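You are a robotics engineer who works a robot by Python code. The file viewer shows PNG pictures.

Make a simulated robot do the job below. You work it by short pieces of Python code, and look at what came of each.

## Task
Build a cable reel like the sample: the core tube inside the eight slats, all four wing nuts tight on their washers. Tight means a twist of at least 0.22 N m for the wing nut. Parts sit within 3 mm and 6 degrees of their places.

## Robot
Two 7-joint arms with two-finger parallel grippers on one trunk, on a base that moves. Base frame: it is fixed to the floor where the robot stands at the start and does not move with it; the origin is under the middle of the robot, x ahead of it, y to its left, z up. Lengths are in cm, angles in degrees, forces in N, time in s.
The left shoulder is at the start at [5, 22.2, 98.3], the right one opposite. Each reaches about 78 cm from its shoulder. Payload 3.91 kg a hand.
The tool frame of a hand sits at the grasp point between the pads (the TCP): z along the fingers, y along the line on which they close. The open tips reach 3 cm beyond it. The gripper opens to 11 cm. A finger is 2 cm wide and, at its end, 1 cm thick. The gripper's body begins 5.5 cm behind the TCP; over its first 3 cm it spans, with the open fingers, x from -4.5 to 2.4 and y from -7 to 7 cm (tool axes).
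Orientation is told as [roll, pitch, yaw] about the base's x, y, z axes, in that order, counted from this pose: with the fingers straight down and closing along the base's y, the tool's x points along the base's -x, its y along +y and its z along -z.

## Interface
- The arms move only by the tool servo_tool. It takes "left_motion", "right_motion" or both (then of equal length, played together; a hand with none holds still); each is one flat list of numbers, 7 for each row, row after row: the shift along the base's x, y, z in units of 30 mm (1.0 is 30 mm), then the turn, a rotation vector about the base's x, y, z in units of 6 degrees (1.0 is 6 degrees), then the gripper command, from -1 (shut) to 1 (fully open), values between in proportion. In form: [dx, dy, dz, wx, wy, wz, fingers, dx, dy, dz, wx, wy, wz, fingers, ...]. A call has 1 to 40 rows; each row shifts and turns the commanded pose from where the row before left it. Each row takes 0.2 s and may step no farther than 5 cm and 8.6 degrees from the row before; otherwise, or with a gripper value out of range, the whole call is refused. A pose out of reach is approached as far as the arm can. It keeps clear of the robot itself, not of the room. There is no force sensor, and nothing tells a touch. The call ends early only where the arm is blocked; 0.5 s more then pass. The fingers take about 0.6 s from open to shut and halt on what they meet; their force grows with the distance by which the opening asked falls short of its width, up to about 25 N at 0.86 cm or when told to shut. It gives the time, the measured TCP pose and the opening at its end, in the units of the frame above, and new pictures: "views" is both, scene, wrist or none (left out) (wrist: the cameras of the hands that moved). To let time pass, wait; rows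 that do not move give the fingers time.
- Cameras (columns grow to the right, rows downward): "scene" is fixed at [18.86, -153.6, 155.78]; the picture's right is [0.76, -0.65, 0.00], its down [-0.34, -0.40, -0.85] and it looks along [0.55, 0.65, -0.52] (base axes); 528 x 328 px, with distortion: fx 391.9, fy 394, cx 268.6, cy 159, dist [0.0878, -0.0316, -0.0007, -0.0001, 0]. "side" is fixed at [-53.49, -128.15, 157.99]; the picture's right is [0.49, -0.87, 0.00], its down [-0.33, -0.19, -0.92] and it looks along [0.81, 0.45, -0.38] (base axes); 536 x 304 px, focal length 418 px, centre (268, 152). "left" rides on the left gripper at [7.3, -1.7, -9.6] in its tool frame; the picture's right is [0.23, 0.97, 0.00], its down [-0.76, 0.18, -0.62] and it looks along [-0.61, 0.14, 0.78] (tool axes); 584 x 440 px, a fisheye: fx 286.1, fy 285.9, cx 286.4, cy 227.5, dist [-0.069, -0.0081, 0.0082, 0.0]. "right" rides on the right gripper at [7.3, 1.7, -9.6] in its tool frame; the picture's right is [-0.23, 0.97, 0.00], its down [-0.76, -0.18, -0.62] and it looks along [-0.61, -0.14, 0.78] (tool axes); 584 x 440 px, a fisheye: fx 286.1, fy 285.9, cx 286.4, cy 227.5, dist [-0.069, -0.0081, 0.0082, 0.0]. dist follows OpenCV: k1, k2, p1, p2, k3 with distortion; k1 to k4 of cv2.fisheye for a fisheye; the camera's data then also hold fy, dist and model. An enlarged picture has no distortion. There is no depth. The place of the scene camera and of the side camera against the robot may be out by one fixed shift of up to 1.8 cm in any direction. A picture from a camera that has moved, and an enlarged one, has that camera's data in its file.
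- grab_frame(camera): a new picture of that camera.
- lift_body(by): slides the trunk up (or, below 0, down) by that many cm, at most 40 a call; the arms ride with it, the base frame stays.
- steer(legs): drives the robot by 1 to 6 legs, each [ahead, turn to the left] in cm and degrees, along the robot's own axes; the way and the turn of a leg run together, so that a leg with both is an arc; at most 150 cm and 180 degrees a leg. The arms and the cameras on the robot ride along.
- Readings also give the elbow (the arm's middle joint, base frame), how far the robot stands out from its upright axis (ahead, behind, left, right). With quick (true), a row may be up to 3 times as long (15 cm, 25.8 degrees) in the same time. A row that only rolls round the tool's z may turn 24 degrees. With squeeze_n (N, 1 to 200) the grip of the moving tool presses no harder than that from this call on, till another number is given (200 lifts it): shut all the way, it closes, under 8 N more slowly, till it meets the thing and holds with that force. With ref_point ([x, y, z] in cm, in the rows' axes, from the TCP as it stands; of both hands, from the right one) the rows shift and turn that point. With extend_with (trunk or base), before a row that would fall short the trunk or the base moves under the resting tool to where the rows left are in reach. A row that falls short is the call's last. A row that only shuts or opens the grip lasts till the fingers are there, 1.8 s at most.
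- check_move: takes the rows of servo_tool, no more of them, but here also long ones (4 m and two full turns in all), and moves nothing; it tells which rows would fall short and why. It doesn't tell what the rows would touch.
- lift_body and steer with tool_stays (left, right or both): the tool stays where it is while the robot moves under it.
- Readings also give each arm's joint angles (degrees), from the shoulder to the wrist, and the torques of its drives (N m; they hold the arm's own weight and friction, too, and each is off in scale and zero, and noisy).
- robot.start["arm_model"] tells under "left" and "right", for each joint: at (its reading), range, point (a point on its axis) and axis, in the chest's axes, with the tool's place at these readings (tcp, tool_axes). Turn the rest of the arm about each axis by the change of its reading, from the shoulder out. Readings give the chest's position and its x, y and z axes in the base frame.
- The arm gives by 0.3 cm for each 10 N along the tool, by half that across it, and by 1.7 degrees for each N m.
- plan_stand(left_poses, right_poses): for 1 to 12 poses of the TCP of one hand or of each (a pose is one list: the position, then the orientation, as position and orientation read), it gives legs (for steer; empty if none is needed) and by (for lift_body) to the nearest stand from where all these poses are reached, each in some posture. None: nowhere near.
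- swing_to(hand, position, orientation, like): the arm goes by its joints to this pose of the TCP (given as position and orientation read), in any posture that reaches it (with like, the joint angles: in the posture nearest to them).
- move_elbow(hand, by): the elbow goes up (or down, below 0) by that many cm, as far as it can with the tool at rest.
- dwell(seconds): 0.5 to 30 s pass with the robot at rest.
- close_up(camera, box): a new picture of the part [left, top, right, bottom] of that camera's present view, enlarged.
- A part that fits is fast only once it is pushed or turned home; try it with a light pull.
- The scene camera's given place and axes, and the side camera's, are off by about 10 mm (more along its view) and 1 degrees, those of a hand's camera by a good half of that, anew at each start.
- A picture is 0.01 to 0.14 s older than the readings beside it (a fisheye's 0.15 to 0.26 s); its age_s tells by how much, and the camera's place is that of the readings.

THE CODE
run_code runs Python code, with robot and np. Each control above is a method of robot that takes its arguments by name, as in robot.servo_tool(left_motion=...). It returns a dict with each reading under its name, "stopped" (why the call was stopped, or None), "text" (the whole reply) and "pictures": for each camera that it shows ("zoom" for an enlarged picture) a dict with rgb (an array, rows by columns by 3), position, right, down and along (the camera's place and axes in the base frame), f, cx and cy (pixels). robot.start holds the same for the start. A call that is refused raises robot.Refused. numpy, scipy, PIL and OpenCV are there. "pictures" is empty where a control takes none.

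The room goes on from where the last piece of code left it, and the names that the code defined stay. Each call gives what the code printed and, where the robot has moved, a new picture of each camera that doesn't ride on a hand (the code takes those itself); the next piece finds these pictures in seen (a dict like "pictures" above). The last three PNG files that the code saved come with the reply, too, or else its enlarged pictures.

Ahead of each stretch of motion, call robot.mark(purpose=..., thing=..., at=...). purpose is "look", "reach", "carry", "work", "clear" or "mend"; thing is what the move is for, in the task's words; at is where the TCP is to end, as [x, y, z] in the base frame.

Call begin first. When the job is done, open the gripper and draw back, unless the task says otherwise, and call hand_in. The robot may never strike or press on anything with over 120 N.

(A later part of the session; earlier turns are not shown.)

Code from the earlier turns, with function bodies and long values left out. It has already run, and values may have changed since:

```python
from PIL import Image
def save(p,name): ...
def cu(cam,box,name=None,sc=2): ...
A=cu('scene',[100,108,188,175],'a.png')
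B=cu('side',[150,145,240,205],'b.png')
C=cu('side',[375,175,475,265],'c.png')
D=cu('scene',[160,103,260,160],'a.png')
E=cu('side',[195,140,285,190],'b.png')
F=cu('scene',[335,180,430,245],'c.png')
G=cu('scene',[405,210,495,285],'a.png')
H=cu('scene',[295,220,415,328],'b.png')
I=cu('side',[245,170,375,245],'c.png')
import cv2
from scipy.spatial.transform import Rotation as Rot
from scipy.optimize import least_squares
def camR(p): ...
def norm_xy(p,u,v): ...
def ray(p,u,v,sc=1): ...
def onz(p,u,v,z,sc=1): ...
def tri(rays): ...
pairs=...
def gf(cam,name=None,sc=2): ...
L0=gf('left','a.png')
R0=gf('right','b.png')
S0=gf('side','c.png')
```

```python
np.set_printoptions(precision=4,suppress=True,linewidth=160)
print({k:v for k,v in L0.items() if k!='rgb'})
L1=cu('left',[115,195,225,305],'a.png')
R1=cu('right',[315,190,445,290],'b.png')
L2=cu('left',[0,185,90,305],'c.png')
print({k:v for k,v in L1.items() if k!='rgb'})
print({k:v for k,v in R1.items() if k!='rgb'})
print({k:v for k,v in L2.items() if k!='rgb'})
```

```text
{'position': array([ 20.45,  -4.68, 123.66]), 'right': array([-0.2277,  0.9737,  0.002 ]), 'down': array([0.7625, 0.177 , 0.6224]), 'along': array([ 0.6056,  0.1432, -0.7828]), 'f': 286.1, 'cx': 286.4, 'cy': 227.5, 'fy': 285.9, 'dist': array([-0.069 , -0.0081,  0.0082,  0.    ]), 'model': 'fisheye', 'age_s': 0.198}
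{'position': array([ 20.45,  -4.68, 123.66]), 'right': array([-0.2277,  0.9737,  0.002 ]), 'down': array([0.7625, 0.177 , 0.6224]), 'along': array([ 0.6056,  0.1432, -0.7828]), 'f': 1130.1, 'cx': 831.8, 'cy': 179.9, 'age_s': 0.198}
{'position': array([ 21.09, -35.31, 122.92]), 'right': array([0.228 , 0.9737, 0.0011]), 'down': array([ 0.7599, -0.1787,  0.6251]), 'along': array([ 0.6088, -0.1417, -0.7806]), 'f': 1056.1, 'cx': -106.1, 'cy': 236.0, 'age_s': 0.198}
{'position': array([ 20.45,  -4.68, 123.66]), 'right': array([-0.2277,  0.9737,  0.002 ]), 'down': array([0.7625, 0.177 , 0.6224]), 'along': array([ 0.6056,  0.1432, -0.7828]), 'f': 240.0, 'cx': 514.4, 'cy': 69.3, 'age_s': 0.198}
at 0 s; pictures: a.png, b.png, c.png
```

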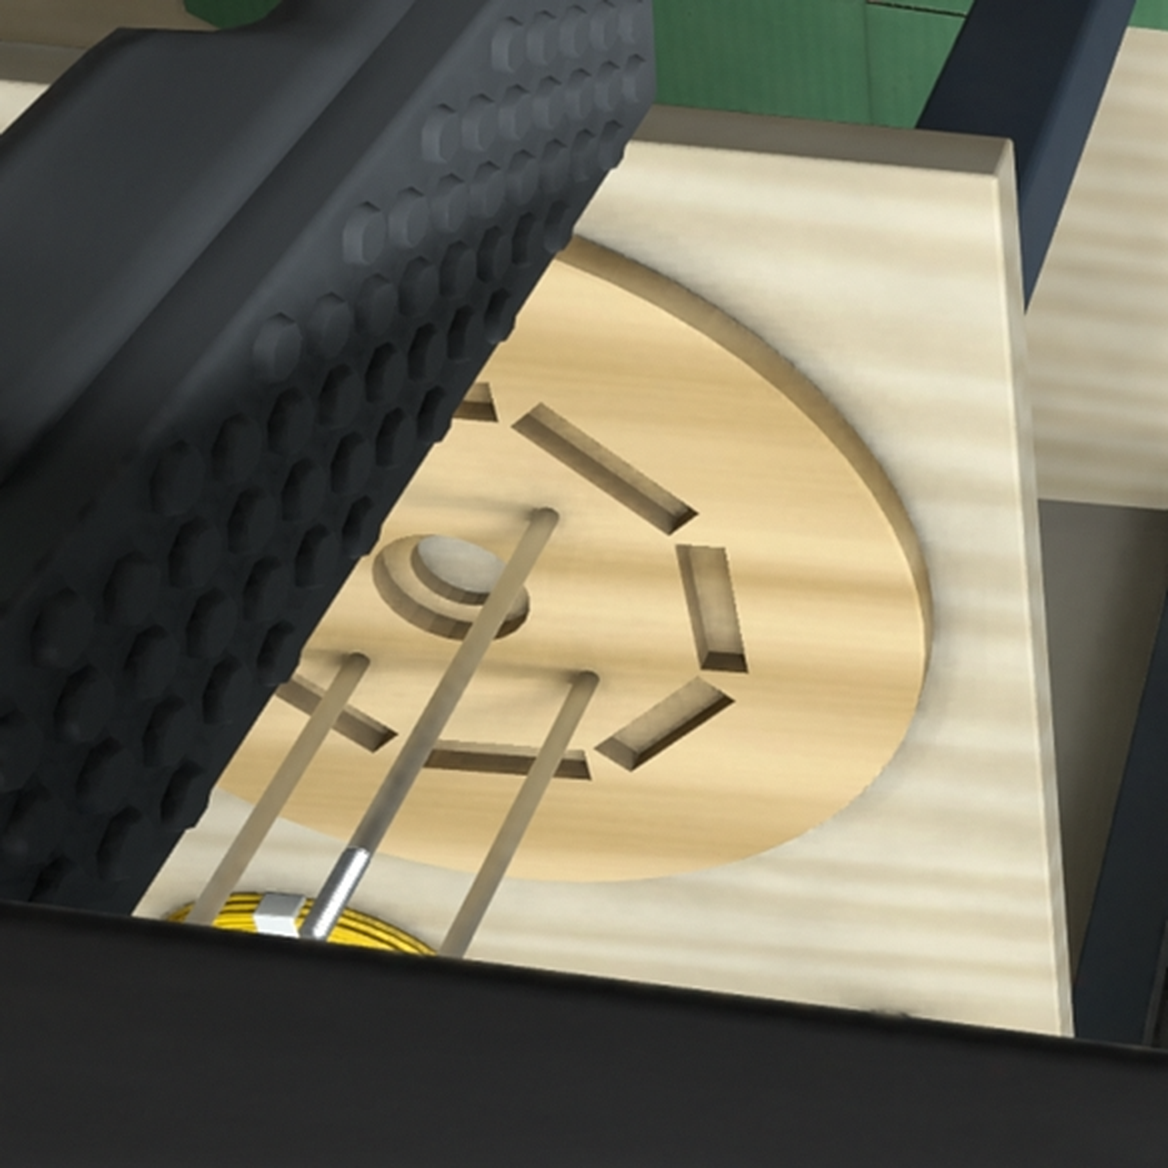

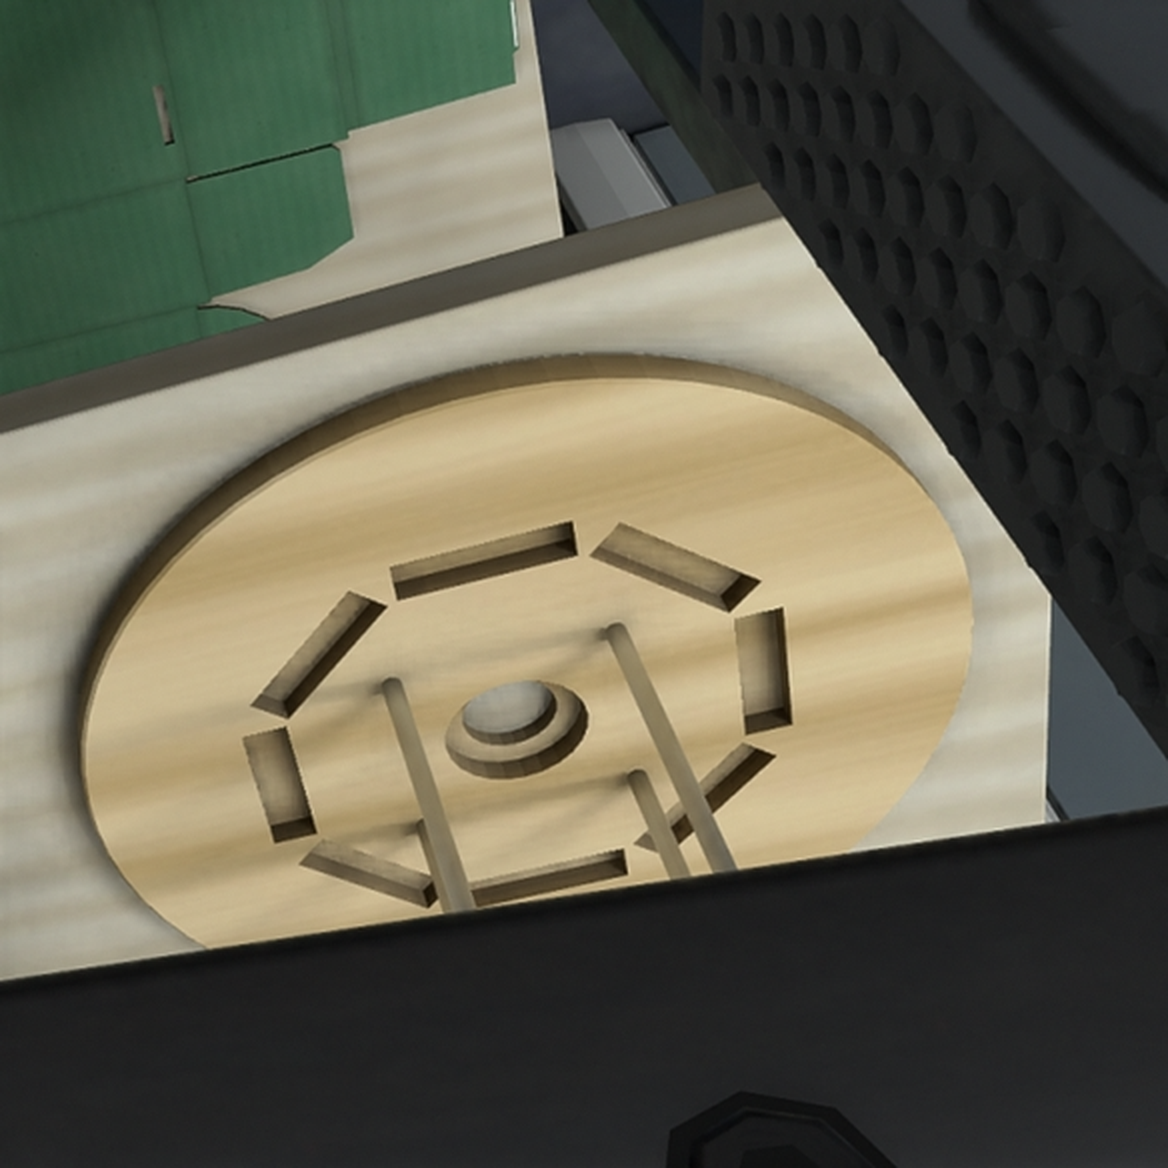

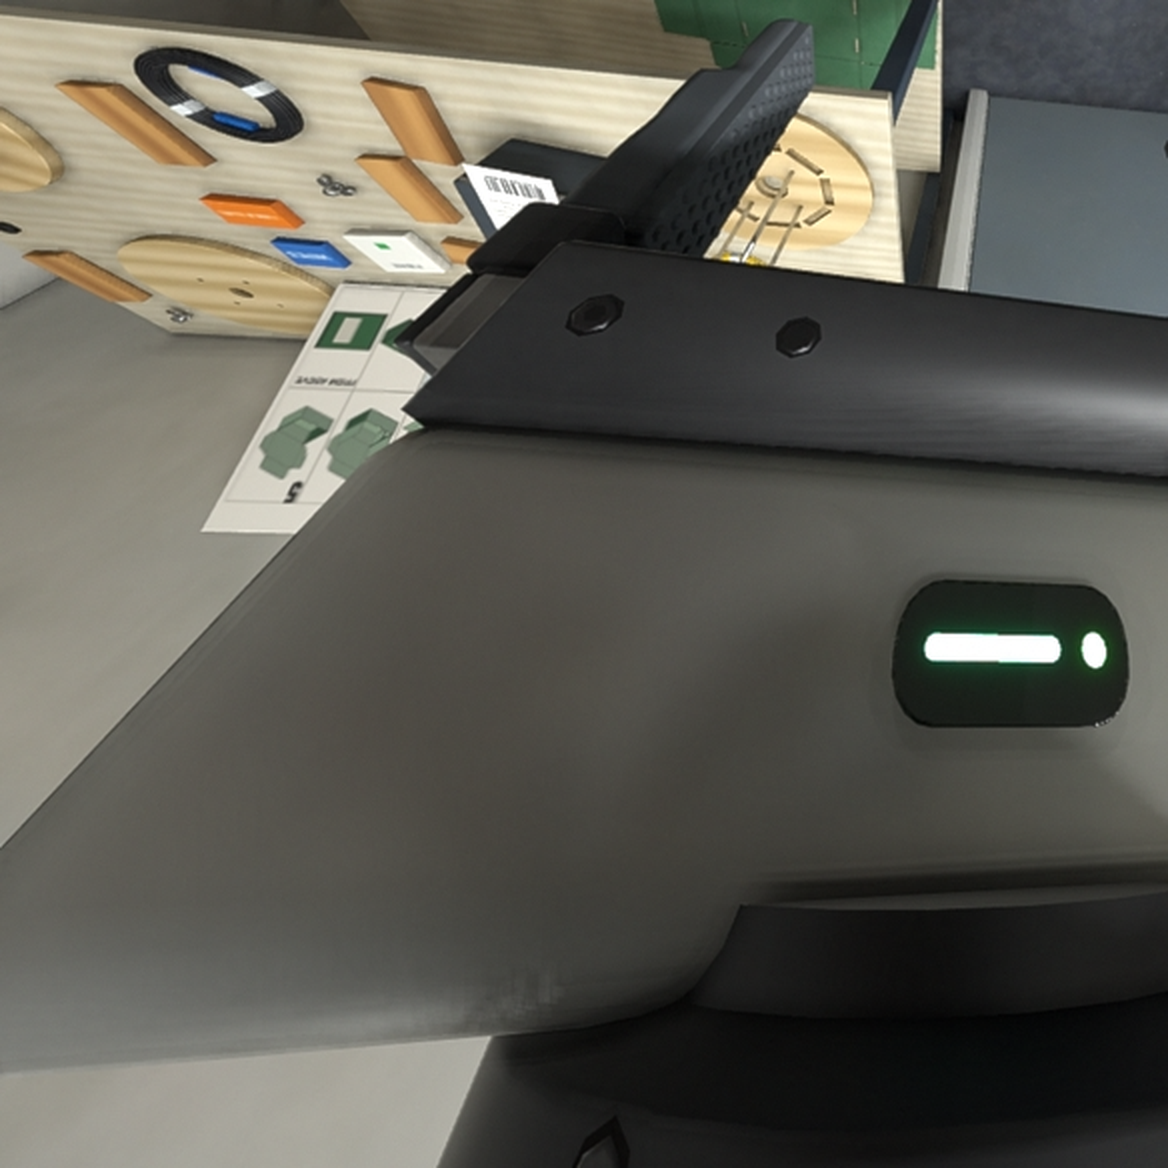

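```python
def proj(p,X,corr=None):
    """world pts -> pixel (picture scale 1). corr = (t[3] in cam frame, rotvec[3] rad in cam frame)"""
    X=np.atleast_2d(X); R=camR(p); c=(X-np.array(p['position']))@R.T
    if corr is not None:
        c=(c-corr[:3])@Rot.from_rotvec(corr[3:6]).as_matrix()
    fx=p['f']; fy=p.get('fy',fx)
    m=p.get('model')
    if m=='fisheye':
        r=np.hypot(c[:,0],c[:,1]); th=np.arctan2(r,c[:,2]); k=p['dist']
        td=th*(1+k[0]*th**2+k[1]*th**4+k[2]*th**6+k[3]*th**8); s=td/np.maximum(r,1e-9)
        return np.c_[fx*c[:,0]*s+p['cx'],fy*c[:,1]*s+p['cy']]
    x=c[:,0]/c[:,2]; y=c[:,1]/c[:,2]
    if m=='radial':
        k=p['dist']; r2=x*x+y*y; g=1+k[0]*r2+k[1]*r2**2+k[4]*r2**3
        x,y=x*g+2*k[2]*x*y+k[3]*(r2+2*x*x),y*g+k[2]*(r2+2*y*y)+2*k[3]*x*y
    return np.c_[fx*x+p['cx'],fy*y+p['cy']]
def fixed(p,corr):
    q=dict(p); R=camR(p); q['position']=np.array(p['position'])+R.T@corr[:3]
    R2=Rot.from_rotvec(corr[3:6]).as_matrix().T@R
    q['right'],q['down'],q['along']=R2; return q
for p,c in [(A,'scene'),(D,'scene'),(F,'scene'),(G,'scene'),(H,'scene'),(B,'side'),(C,'side'),(E,'side'),(I,'side'),(L1,'left'),(L2,'left'),(R1,'right'),(L0,'left'),(R0,'right')]: p['cam']=c
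slotobs=[(R1,{'4o+':(390,567),'4o-':(573,520),'4i+':(396,601),'4i-':(578,554),'3o+':(620,522),'3i+':(590,555),'3o-':(761,580),'3i-':(731,612),'2o+':(783,607),'2i+':(735,618),'2o-':(793,724),'2i-':(746,735),'1o+':(776,755),'1i+':(747,743),'1i-':(634,843),'0i+':(625,849),'0o+':(627,874),'5o-':(352,591),'5i-':(387,606),'5o+':(250,707),'5i+':(287,719),'6o-':(243,737),'6i-':(287,727),'6o+':(273,843),'6i+':(317,833),'7i-':(324,839),'7o-':(299,862),'7o+':(430,907)}),
(L1,{'4o-':(490,381),'4i-':(497,421),'3o+':(541,402),'3i+':(511,425),'3o-':(698,513),'3i-':(672,535),'2o+':(724,547),'2i+':(676,544),'2o-':(748,672),'2i-':(701,669),'1i+':(699,676),'1o+':(735,700),'1i-':(594,748),'1o-':(631,771),'0i+':(586,750),'0o+':(592,780),'7i+':(398,734),'7o+':(375,752)}),
(A,{'4o-':(295,500),'4i-':(324,488),'4i+':(386,530),'4o+':(358,542),'5i-':(390,533),'5i+':(520,531),'5o-':(385,550),'5o+':(514,548),'6i-':(530,528),'6i+':(636,485),'6o+':(655,496),'6o-':(549,541),'7i-':(643,480),'7o-':(676,479),'7o+':(699,420),'7i+':(668,421),'0o-':(694,406),'0i-':(669,415),'0i+':(605,376),'0o+':(629,366),'1i+':(478,376),'1o+':(484,361),'2o+':(347,407),'2i+':(363,417),'3o-':(325,423),'3i-':(356,422),'3o+':(290,482),'3i+':(322,481)}),
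(B,{'4o-':(327,481),'4i-':(348,468),'4i+':(441,490),'4o+':(421,503),'5i-':(450,490),'5i+':(561,472),'5o+':(570,486),'5o-':(459,504),'6i-':(571,468),'6o-':(598,475),'6o+':(655,428),'6i+':(630,422),'7i-':(633,418),'7o-':(660,414),'7o+':(633,369),'7i+':(607,373),'0o-':(615,359),'0i-':(598,370),'0i+':(508,350),'0o+':(525,340),'1o+':(385,356),'1i+':(393,367),'2o+':(297,410),'2i+':(320,416),'3o-':(288,424),'3i-':(316,419),'3o+':(306,473),'3i+':(337,467)})]
def Rz(a): a=np.radians(a); return np.array([[np.cos(a),-np.sin(a),0],[np.sin(a),np.cos(a),0],[0,0,1]])
def slotpt(fl,key):
    k=int(key[0]); a=fl[4] if key[1]=='i' else fl[5]; h=fl[6]*(1 if key[2]=='+' else -1)
    return fl[:3]+Rz(fl[3]+45*k)@np.array([a,h,0])
free={k:list(v) for k,v in pairs.items() if not k.startswith('rod') and k!='corner_nl'}
free['corner_nl']=[(L1,1000,176),(A,-12,480)][:1]+[(B,-8,512)][:0]
free['corner_nl']=[(L1,1000,176),(L2,886,99)]
del free['corner_nl']
free['tfl_c'].append((L2,241,292))
free['s5a']=[(I,75,358),(L2,363,82)]
free['s5b']=[(I,287,287),(L2,414,161)]
free['s5b']=[(I,207,263),(L2,462,160)]
del free['s5a'],free['s5b']
names=list(free); X0=np.array([tri([ray(*o,sc=2) for o in free[k]])[0] for k in names])
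camn=['scene','side','left','right']
rodobs={'A':135,'B':225,'C':315,'D':45}
def px(u,v,sc=2): return np.array([(u+0.5)/sc-0.5,(v+0.5)/sc-0.5])
def resid(x,pr=False):
    cc={c:x[6*i:6*i+6] for i,c in enumerate(camn)}; fl=x[24:33]; zt=x[33]; X=x[34:].reshape(-1,3); r=[]
    for p,ob in slotobs:
        e=proj(p,np.array([slotpt(fl,k) for k in ob]),cc[p['cam']])-np.array([px(*v) for v in ob.values()])
        r+=list(e.ravel()/0.6)
        if pr: print(p['cam'],np.sqrt((e**2).mean()))
    for k,a in rodobs.items():
        for (p,u,v) in pairs['rod%s_top'%k]:
            P=fl[:3]+Rz(fl[3]+a)@np.array([fl[7],0,fl[8]]); r+=list((proj(p,P,cc[p['cam']])[0]-px(u,v))/1.0)
    for k,P in zip(names,X):
        for (p,u,v) in free[k]: r+=list((proj(p,P,cc[p['cam']])[0]-px(u,v))/1.0)
    d=dict(zip(names,X))
    for k in ['corner_fl','corner_fr','slat_b3']: r.append((d[k][2]-zt)/0.1)
    for k in ['tfl_c','tfl_h1','tfl_h2','tfl_h3']: r.append((d[k][2]-fl[2])/0.05)
    for k in ['samp_pl2','samp_pl3']: r.append((d[k][2]-d['samp_pl1'][2])/0.05)
    for c in camn:
        s=(1.0,1.0) if c in('scene','side') else (0.35,0.4)
        r+=list(cc[c][:3]/s[0])+list(np.degrees(cc[c][3:])/s[1])
    return np.array(r)
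x0=np.r_[np.zeros(24),65.3,-23.8,78.5,8,5.9,7.0,2.4,4.2,13,76.5,X0.ravel()]
sol=least_squares(resid,x0,loss='soft_l1'); x=sol.x; resid(x,True)
CC={c:x[6*i:6*i+6].copy() for i,c in enumerate(camn)}
for c in camn: print(c,CC[c][:3],np.degrees(CC[c][3:]))
FL=x[24:33].copy(); ZT=x[33]; print(FL,ZT)
for k,P in zip(names,x[34:].reshape(-1,3)): print(k,P.round(2))
```

```text
right 0.5255759008210984
left 0.43493276439331613
scene 0.5647882482602565
side 0.7181252283743774
scene [-0.13   -0.3255  1.0457] [ 0.8751  0.4219 -0.2091]
side [ 0.9002 -0.6535 -0.2118] [ 0.9638  0.3084 -0.2358]
left [ 0.2233 -0.1746 -0.383 ] [-0.0143 -0.0859  0.3193]
right [-0.0781  0.0975  0.4857] [ 0.0469 -0.0426  0.3929]
[ 66.545  -25.629   82.0102   5.979    5.9347   7.1202   2.2807   4.1735  12.8048] 80.89822705082439
wash1 [108.99 -10.67  81.17]
wash2 [ 91.67 -45.3   81.23]
plateh1 [108.62 -32.64  81.2 ]
plateh2 [103.36 -35.4   81.23]
corner_fl [111.69  -6.73  80.88]
corner_fr [ 124.02 -126.33   80.9 ]
tfl_c [ 105.99 -103.9    82.01]
tfl_h1 [ 108.63 -100.65   82.01]
tfl_h2 [ 109.19 -106.48   82.01]
tfl_h3 [ 102.75 -101.26   82.01]
samp_pl1 [  73.12 -111.21   93.2 ]
samp_pl2 [  69.46 -119.06   93.2 ]
samp_pl3 [  77.29 -122.57   93.2 ]
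slat_c1 [ 91.79 -11.58  81.86]
slat_c2 [ 96.18 -11.14  81.93]
slat_c3 [ 92.84 -22.17  81.9 ]
slat_b3 [ 92.8  -22.16  80.91]
tubeend [ 97.4  -33.7   82.58]
at 0 s; pictures: none, as the robot has not moved
```

```python
np.set_printoptions(precision=2,suppress=True,linewidth=160)
def fx(p): return fixed(p,CC[p['cam']])
def oz(p,u,v,z,sc=2): return onz(fx(p),u,v,z,sc)
def fitcircle(P):
    P=np.array(P)[:,:2]; M=np.c_[2*P,np.ones(len(P))]; s=np.linalg.lstsq(M,(P**2).sum(1),rcond=None)[0]
    return s[:2],np.sqrt(s[2]+s[0]**2+s[1]**2)
zf=FL[2]
print('top flange',fitcircle([oz(F,u,v,zf) for u,v in [(114,290),(420,99),(940,405),(640,601),(180,437),(200,152),(780,199),(850,545)]]))
print('top hole',fitcircle([oz(F,u,v,zf) for u,v in [(475,322),(564,337),(512,302),(527,356)]]))
print('rod holes',[oz(F,u,v,zf) for u,v in [(482,243),(657,327),(558,420),(378,330)]],np.linalg.norm(oz(F,366,329,zf)-oz(F,392,332,zf)))
print('bot flange',fitcircle([oz(R1,u,v,zf) for u,v in [(87,745),(600,377),(972,620),(860,845),(212,948),(300,462)]]))
print('recess',fitcircle([oz(R1,u,v,zf) for u,v in [(446,740),(588,715),(530,680),(505,778)]]))
zs=ZT+1.0
slats={'S1':(D,[(237,240),(325,206),(397,320)]),'S2':(D,[(583,265),(789,189),(858,224),(647,304)]),
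'S3':(I,[(289,114),(237,147)]),'S4':(I,[(338,117),(388,84),(561,139),(513,173)]),'S5':(I,[(75,360),(207,263),(287,287),(156,389)]),
'S6':(I,[(331,291),(404,191),(492,207),(420,309)]),'S7':(I,[(766,475),(823,353),(922,373),(871,496)]),'S8':(G,[(357,386),(481,199),(627,262),(506,455)])}
for k,(p,c) in slats.items():
    P=np.array([oz(p,u,v,zs) for u,v in c]); print(k,P[:,:2].tolist().__repr__()[:0],P[:,:2].round(1).tolist(),np.linalg.norm(P-np.roll(P,1,0),axis=1),P.mean(0))
print('S3',[oz(E,u,v,zs) for u,v in [(764,452),(1007,533),(932,577)]])
for k,(p,u,v) in {'W1':(D,578,138),'W2':(D,716,571),'W3':(I,252,213),'W4':(G,357,529)}.items(): print(k,oz(p,u,v,ZT+0.45))
print('washer dia',np.linalg.norm(oz(G,316,526,ZT+0.45)-oz(G,398,535,ZT+0.45)))
for k,(p,u,v) in {'N1':(D,115,315),'N2':(D,532,184),'N3':(I,598,288),'N4':(G,515,127)}.items(): print(k,oz(p,u,v,ZT+0.8))
print('plate',[oz(E,u,v,ZT+0.3) for u,v in [(694,203),(904,207),(899,292),(681,287)]])
print('tube',oz(E,600,284,ZT+1.8),oz(E,350,240,ZT+1.8))
print('table',oz(L1,1000,176,ZT),oz(E,250,88,ZT),oz(G,843,163,ZT)); S0['cam']='side'
print(oz(S0,279,391,ZT),oz(S0,946,549,ZT))
print('sample',fitcircle([oz(H,u,v,92.9) for u,v in [(193,245),(500,24),(869,310),(600,507),(280,400),(720,100)]]))
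print('box',[oz(S0,u,v,ZT) for u,v in [(446,394),(493,411),(525,393)]],tri([ray(fx(E),533,391,2),ray(fx(D),318,510,2)]))
print('sign',[oz(S0,u,v,ZT) for u,v in [(546,346),(733,379)]])
print('boxes',oz(I,680,165,ZT+1.5),oz(I,935,205,ZT+1.2),oz(I,905,280,ZT+1.2),'cable',oz(I,543,420,ZT+1),oz(D,405,470,ZT+0.5))
```

```text
top flange (array([ 105.9 , -103.86]), np.float64(11.75852086038884))
top hole (array([ 106.  , -103.92]), np.float64(1.2761186549112509))
rod holes [array([ 108.61, -100.68,   82.01]), array([ 109.19, -106.49,   82.01]), array([ 103.35, -107.14,   82.01]), array([ 102.75, -101.27,   82.01])] 0.7496020768898612
bot flange (array([ 66.44, -25.58]), np.float64(11.808671371913018))
recess (array([ 66.52, -25.63]), np.float64(1.9005828573125092))
S1  [[91.7, -11.7], [96.2, -11.1], [92.9, -22.1]] [10.49  4.49 11.47] [ 93.61 -14.96  81.9 ]
S2  [[101.3, -22.6], [112.0, -22.0], [112.2, -26.6], [101.3, -27.2]] [ 4.58 10.74  4.58 10.93] [106.68 -24.61  81.9 ]
S3  [[87.1, -56.9], [82.5, -56.4]] [4.7 4.7] [ 84.8  -56.65  81.9 ]
S4  [[88.1, -59.3], [92.9, -59.8], [91.4, -70.3], [86.8, -69.7]] [10.52  4.85 10.6   4.73] [ 89.8  -64.75  81.9 ]
S5  [[60.2, -60.2], [71.0, -61.0], [70.8, -65.3], [59.8, -64.6]] [ 4.41 10.85  4.36 11.05] [ 65.48 -62.78  81.9 ]
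S6  [[71.5, -67.3], [82.3, -65.8], [82.9, -70.3], [72.0, -71.6]] [ 4.36 10.88  4.51 10.95] [ 77.19 -68.76  81.9 ]
S7  [[66.4, -90.4], [77.4, -89.1], [77.9, -93.5], [67.1, -94.8]] [ 4.43 11.04  4.46 10.91] [ 72.2  -91.98  81.9 ]
S8  [[101.4, -121.9], [112.0, -120.0], [112.8, -124.5], [102.2, -126.2]] [ 4.36 10.81  4.5  10.76] [ 107.1  -123.18   81.9 ]
S3 [array([ 88.54, -46.23,  81.9 ]), array([ 87.  , -56.99,  81.9 ]), array([ 82.66, -56.35,  81.9 ])]
W1 [108.78 -11.    81.35]
W2 [ 91.57 -45.47  81.35]
W3 [ 77.47 -59.93  81.35]
W4 [  96.8  -124.77   81.35]
washer dia 2.2461230582216434
N1 [ 84.78 -14.26  81.7 ]
N2 [104.23 -14.38  81.7 ]
N3 [ 78.29 -77.83  81.7 ]
N4 [ 116.47 -118.85   81.7 ]
plate [array([109.23, -30.84,  81.2 ]), array([113.16, -38.54,  81.2 ]), array([105.31, -42.62,  81.2 ]), array([101.45, -34.91,  81.2 ])]
tube [ 97.15 -33.85  82.7 ] [ 95.98 -22.93  82.7 ]
table [ 51.39 -12.71  80.9 ] [111.57  -6.8   80.9 ] [ 124.04 -126.32   80.9 ]
[ 52.1 -12.1  80.9] [  63.88 -132.81   80.9 ]
sample (array([  75.03, -116.86]), np.float64(11.747920084438524))
box [array([ 67.55, -41.75,  80.9 ]), array([ 66.29, -53.52,  80.9 ]), array([ 75.71, -55.16,  80.9 ])] (array([ 77.09, -43.78,  88.28]), [0.0, 0.0])
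sign [array([ 97.66, -48.01,  80.9 ]), array([102.44, -89.45,  80.9 ])]
boxes [ 90.78 -76.95  82.4 ] [ 93.49 -89.17  82.1 ] [ 85.44 -90.28  82.1 ] cable [ 65.86 -80.48  81.9 ] [ 87.03 -32.05  81.4 ]
at 0 s; pictures: none, as the robot has not moved
```

```python
_cu=cu
def cu(cam,box,name=None,sc=2):
    p=robot.close_up(camera=cam,box=[float(b) for b in box])['pictures']['zoom']; p['cam']=cam
    if name:
        im=Image.fromarray(p['rgb']); im=im.resize((int(im.width*sc),int(im.height*sc)),Image.LANCZOS); im.save(name)
    return p
FG=cu('side',[85,105,175,170],'a.png')
FR1=cu('right',[85,175,225,320],'b.png')
FR2=cu('right',[385,130,535,280],'c.png')
for p in (L0,R0): p['cam']='left' if p is L0 else 'right'
print('flippers',tri([ray(fx(L0),517,72,2),ray(fx(R0),725,48,2)]),tri([ray(fx(L0),690,110,2),ray(fx(R0),872,48,2)]))
print('leg',oz(R0,270,150,0),oz(R0,700,213,0),oz(L0,487,228,0),oz(L0,897,327,0),oz(R0,1042,188,0),oz(R0,272,377,0))
print('wall',oz(L0,525,405,0),oz(L0,745,428,0),oz(R0,130,275,0),oz(R0,225,435,0))
print('shelf',tri([ray(fx(L0),472,287,2),ray(fx(S0),338,565,2)]),tri([ray(fx(L0),470,492,2),ray(fx(S0),433,467,2)]))
SC0=gf('scene'); SC0['cam']='scene'
print('handle',tri([ray(fx(S0),298,215,2),ray(fx(SC0),146,58,1)]),tri([ray(fx(S0),350,221,2),ray(fx(SC0),171,62,1)]))
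```

```text
flippers (array([ 19.47, -12.43,  39.48]), [0.17, 0.17]) (array([19.23, 13.07, 38.99]), [0.26, 0.26])
leg [  11.69 -105.02    0.  ] [ 56.8  -14.59   0.  ] [ 57.03 -15.26   0.  ] [53.12 93.8   0.  ] [53.1  96.03 -0.  ] [  69.87 -132.54    0.  ]
wall [102.35   1.92   0.  ] [96.04 62.1  -0.  ] [  20.67 -167.57   -0.  ] [  82.89 -162.13    0.  ]
shelf (array([ 59.93, -13.84,  32.34]), [1.37, 1.37]) (array([107.  ,  -7.78,  31.19]), [0.1, 0.1])
handle (array([ 93.84,  20.13, 102.35]), [0.29, 0.29]) (array([100.55,   9.48, 101.27]), [0.28, 0.28])
at 0 s; pictures: a.png, b.png, c.png
```

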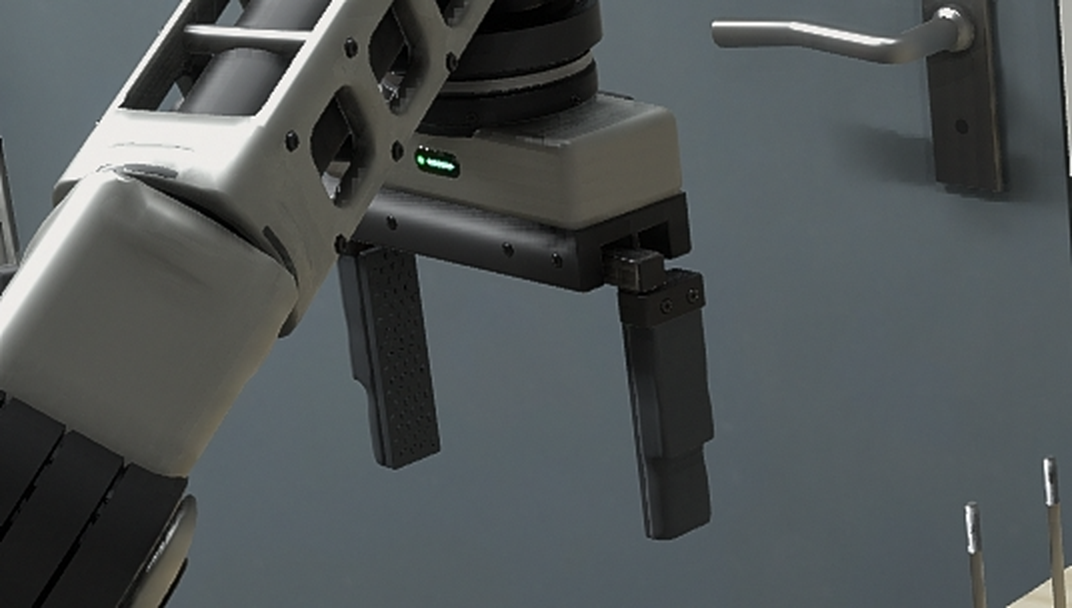

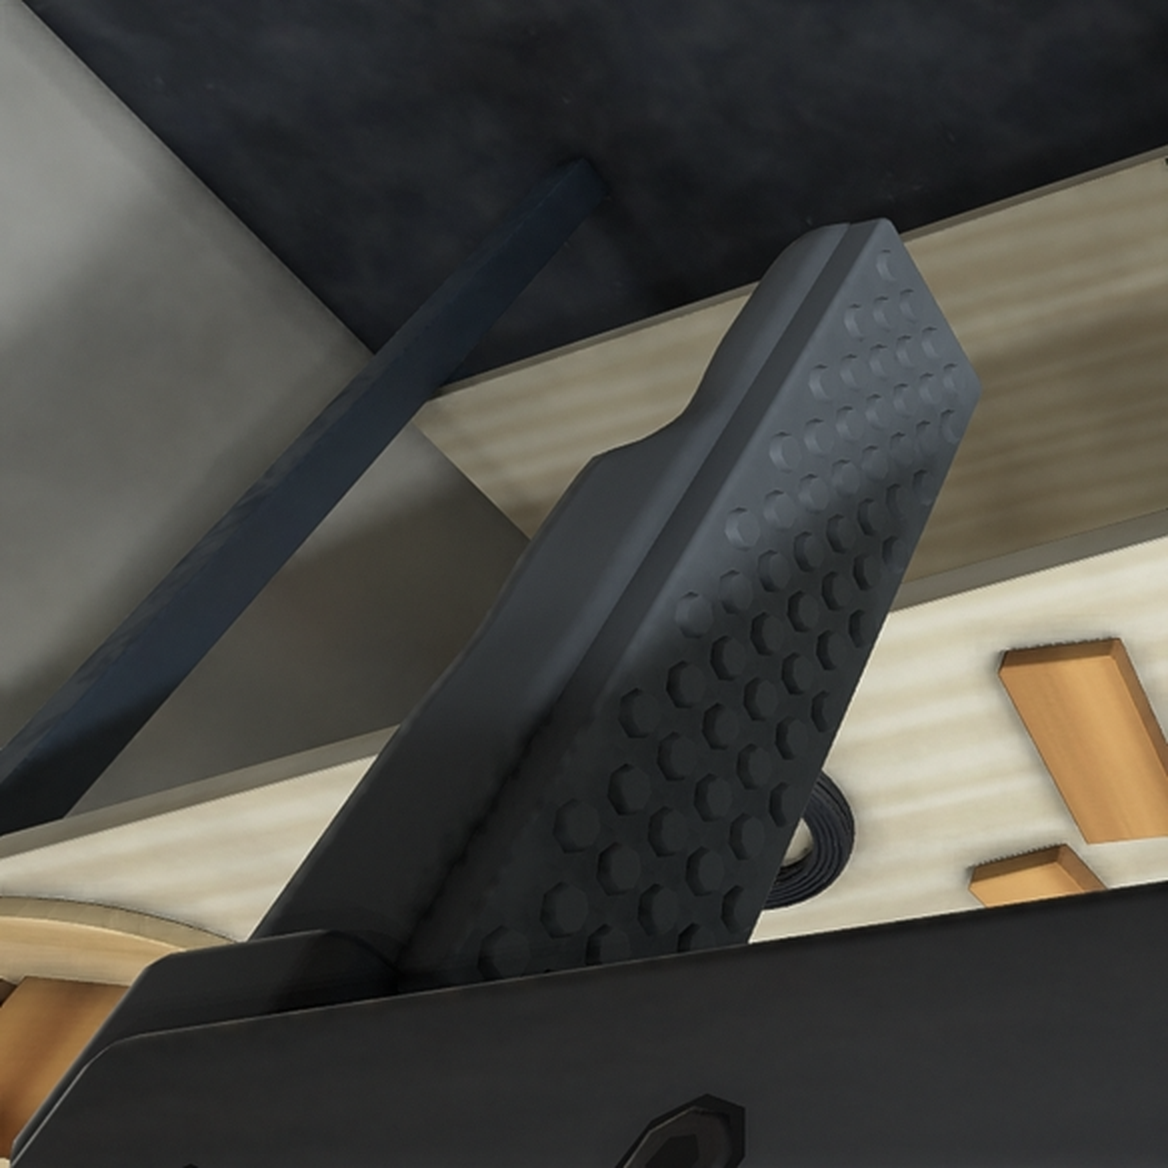

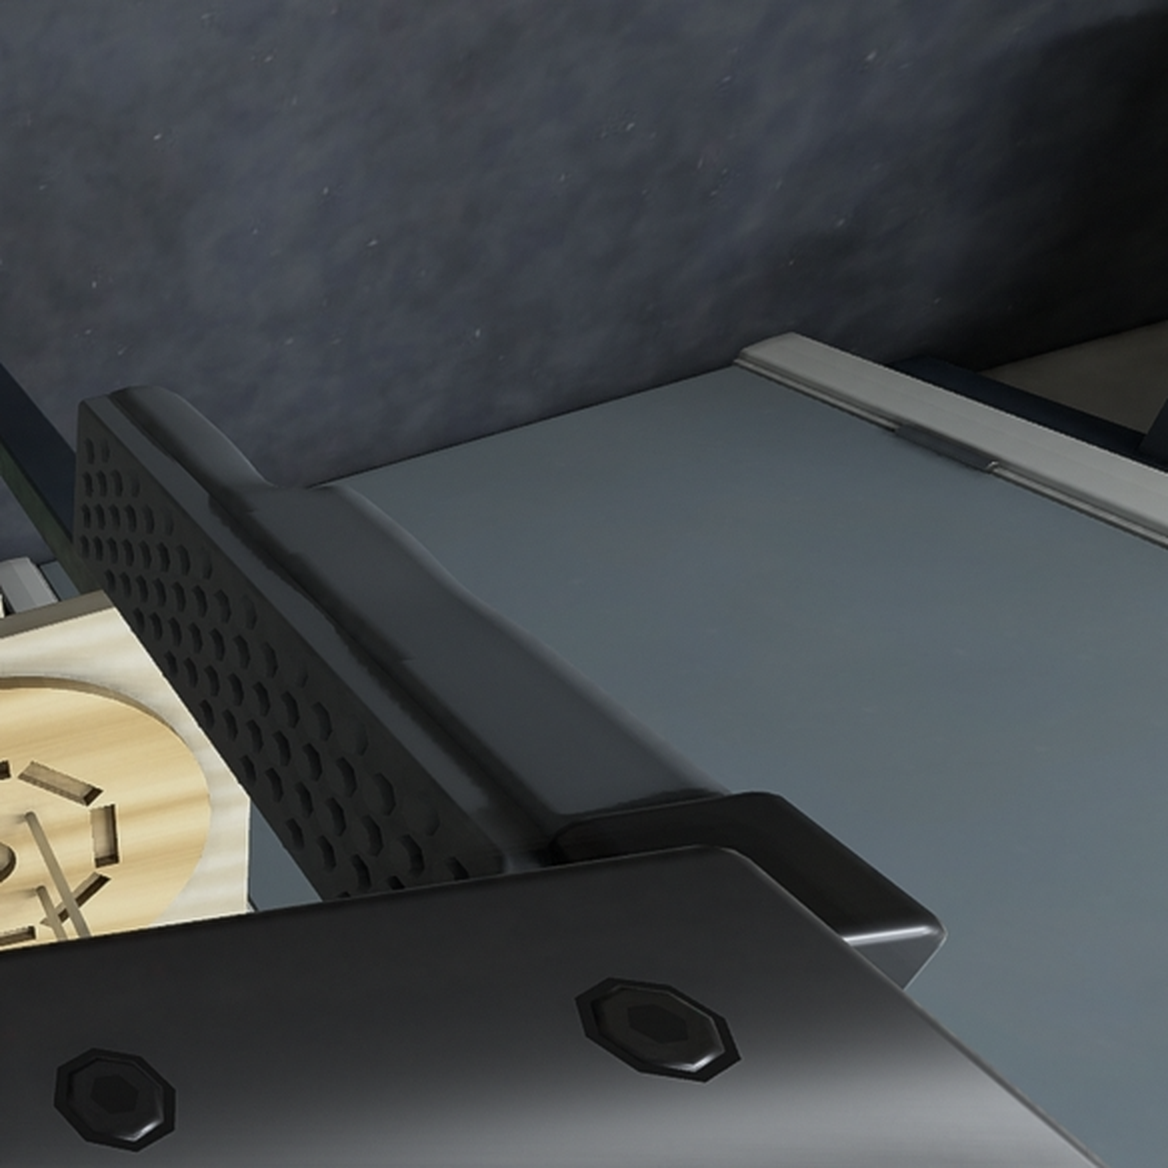

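```python
Q1=cu('right',[20,0,190,170],'a.png',1.6)
Q2=cu('left',[220,0,400,90],'b.png',1.6)
Q3=cu('side',[0,140,170,304],'c.png')
print(Q1['f'],Q1['cx'],Q1['cy'])
```

```text
302.7 648.9 648.9
at 0 s; pictures: a.png, b.png, c.png
```

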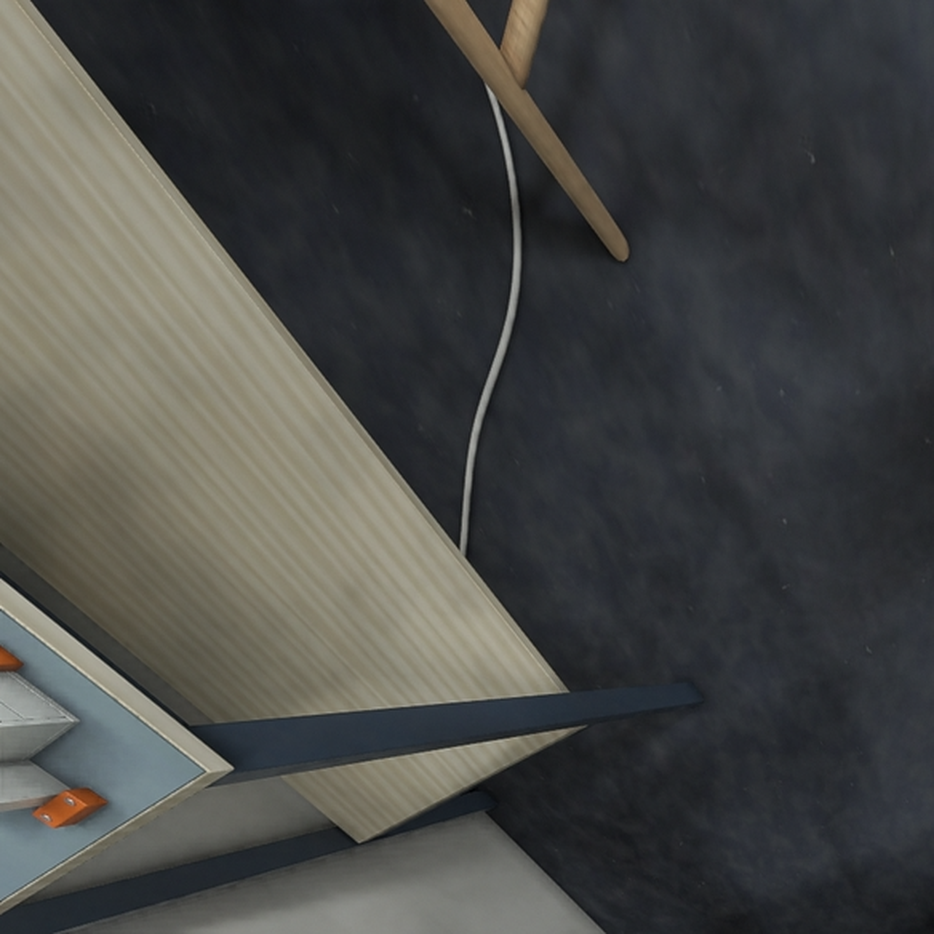

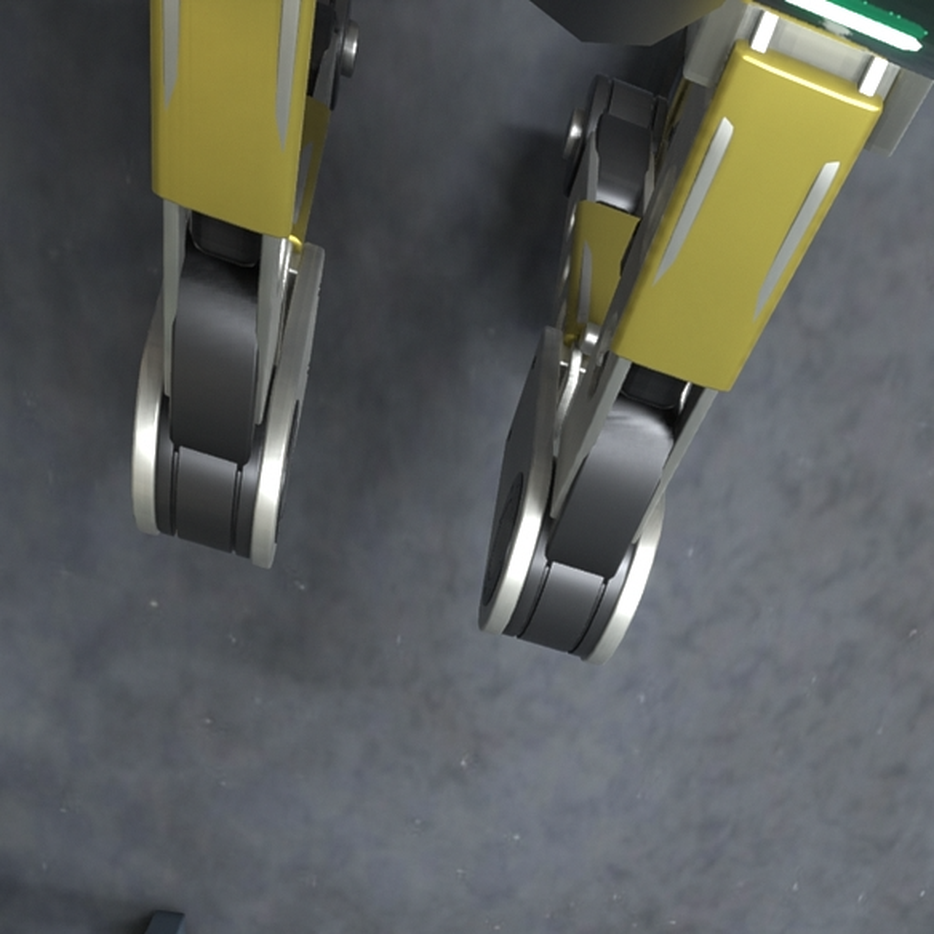

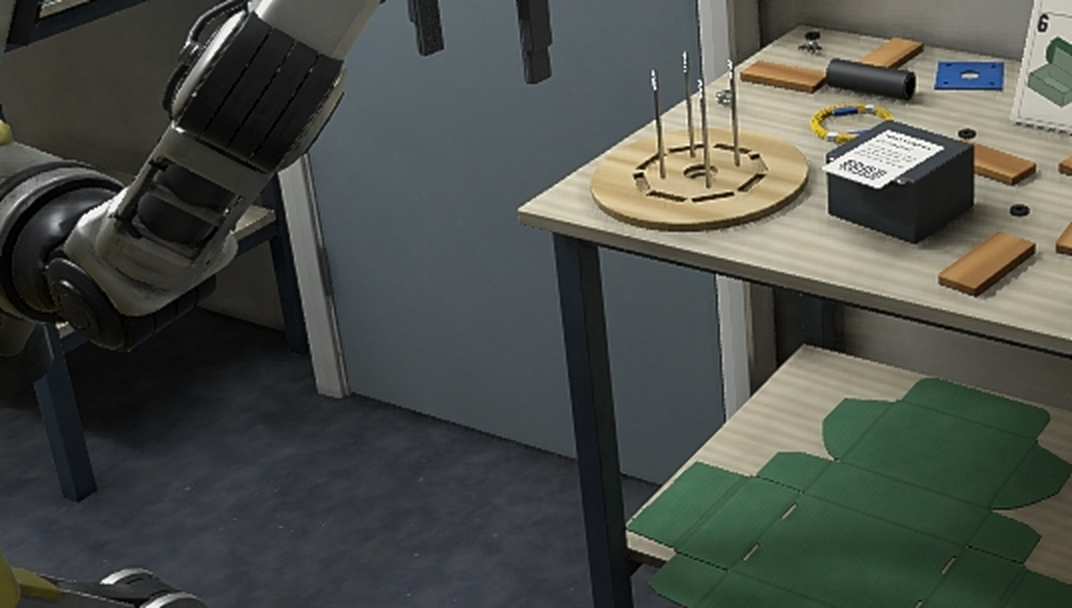

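```python
def cuc(cam,P,half,name=None,sc=2,base=None):
    """close-up centred on world point P; half = half box in px of the full view"""
    p=robot.grab_frame(camera=cam)['pictures'][cam] if base is None else base
    u,v=proj(p,np.array(P,float),CC[cam])[0]; H_,W_=p['rgb'].shape[:2]
    hy=half if cam in('left','right') else half*H_/W_
    box=[max(0,u-half),max(0,v-hy),min(W_,u+half),min(H_,v+hy)]
    return cu(cam,box,name,sc)
def sheet(ps,name,cols=2,sc=1.0):
    ims=[Image.fromarray(p['rgb'] if isinstance(p,dict) else p) for p in ps]
    ims=[i.resize((int(i.width*sc),int(i.height*sc)),Image.LANCZOS) for i in ims]
    w=max(i.width for i in ims); h=max(i.height for i in ims); rows=(len(ims)+cols-1)//cols
    S=Image.new('RGB',(w*cols,h*rows))
    for k,i in enumerate(ims): S.paste(i,((k%cols)*w,(k//cols)*h))
    S.save(name)
NP={'N1':[84.78,-14.26,81.7],'N2':[104.23,-14.38,81.7],'N3':[78.29,-77.83,81.7],'N4':[116.47,-118.85,81.7]}
ps=[]
for k,P in NP.items():
    for c in('scene','side'): ps.append(cuc(c,P,14))
sheet(ps,'a.png')
ps=[cuc('scene',[75,-117,94.5],30),cuc('side',[75,-117,94.5],28),cuc('scene',[102,-124,81.5],16),cuc('side',[66.7,-92.6,81.5],16),cuc('scene',[62.9,-28.7,93.5],12),cuc('side',[69,-118,83],30)]
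sheet(ps,'b.png')
print(oz(Q1,700,695,0,1.6),oz(Q1,232,768,80,1.6),oz(Q1,0,590,80,1.6),oz(Q1,622,258,0,1.6),oz(Q1,490,805,0,1.6))
```

```text
[  12.1  -104.43    0.  ] [ 13.77 -97.54  80.  ] [  2.91 -99.4   80.  ] [-34.39 -81.98   0.  ] [  18.9  -165.56    0.  ]
at 0 s; pictures: a.png, b.png
```

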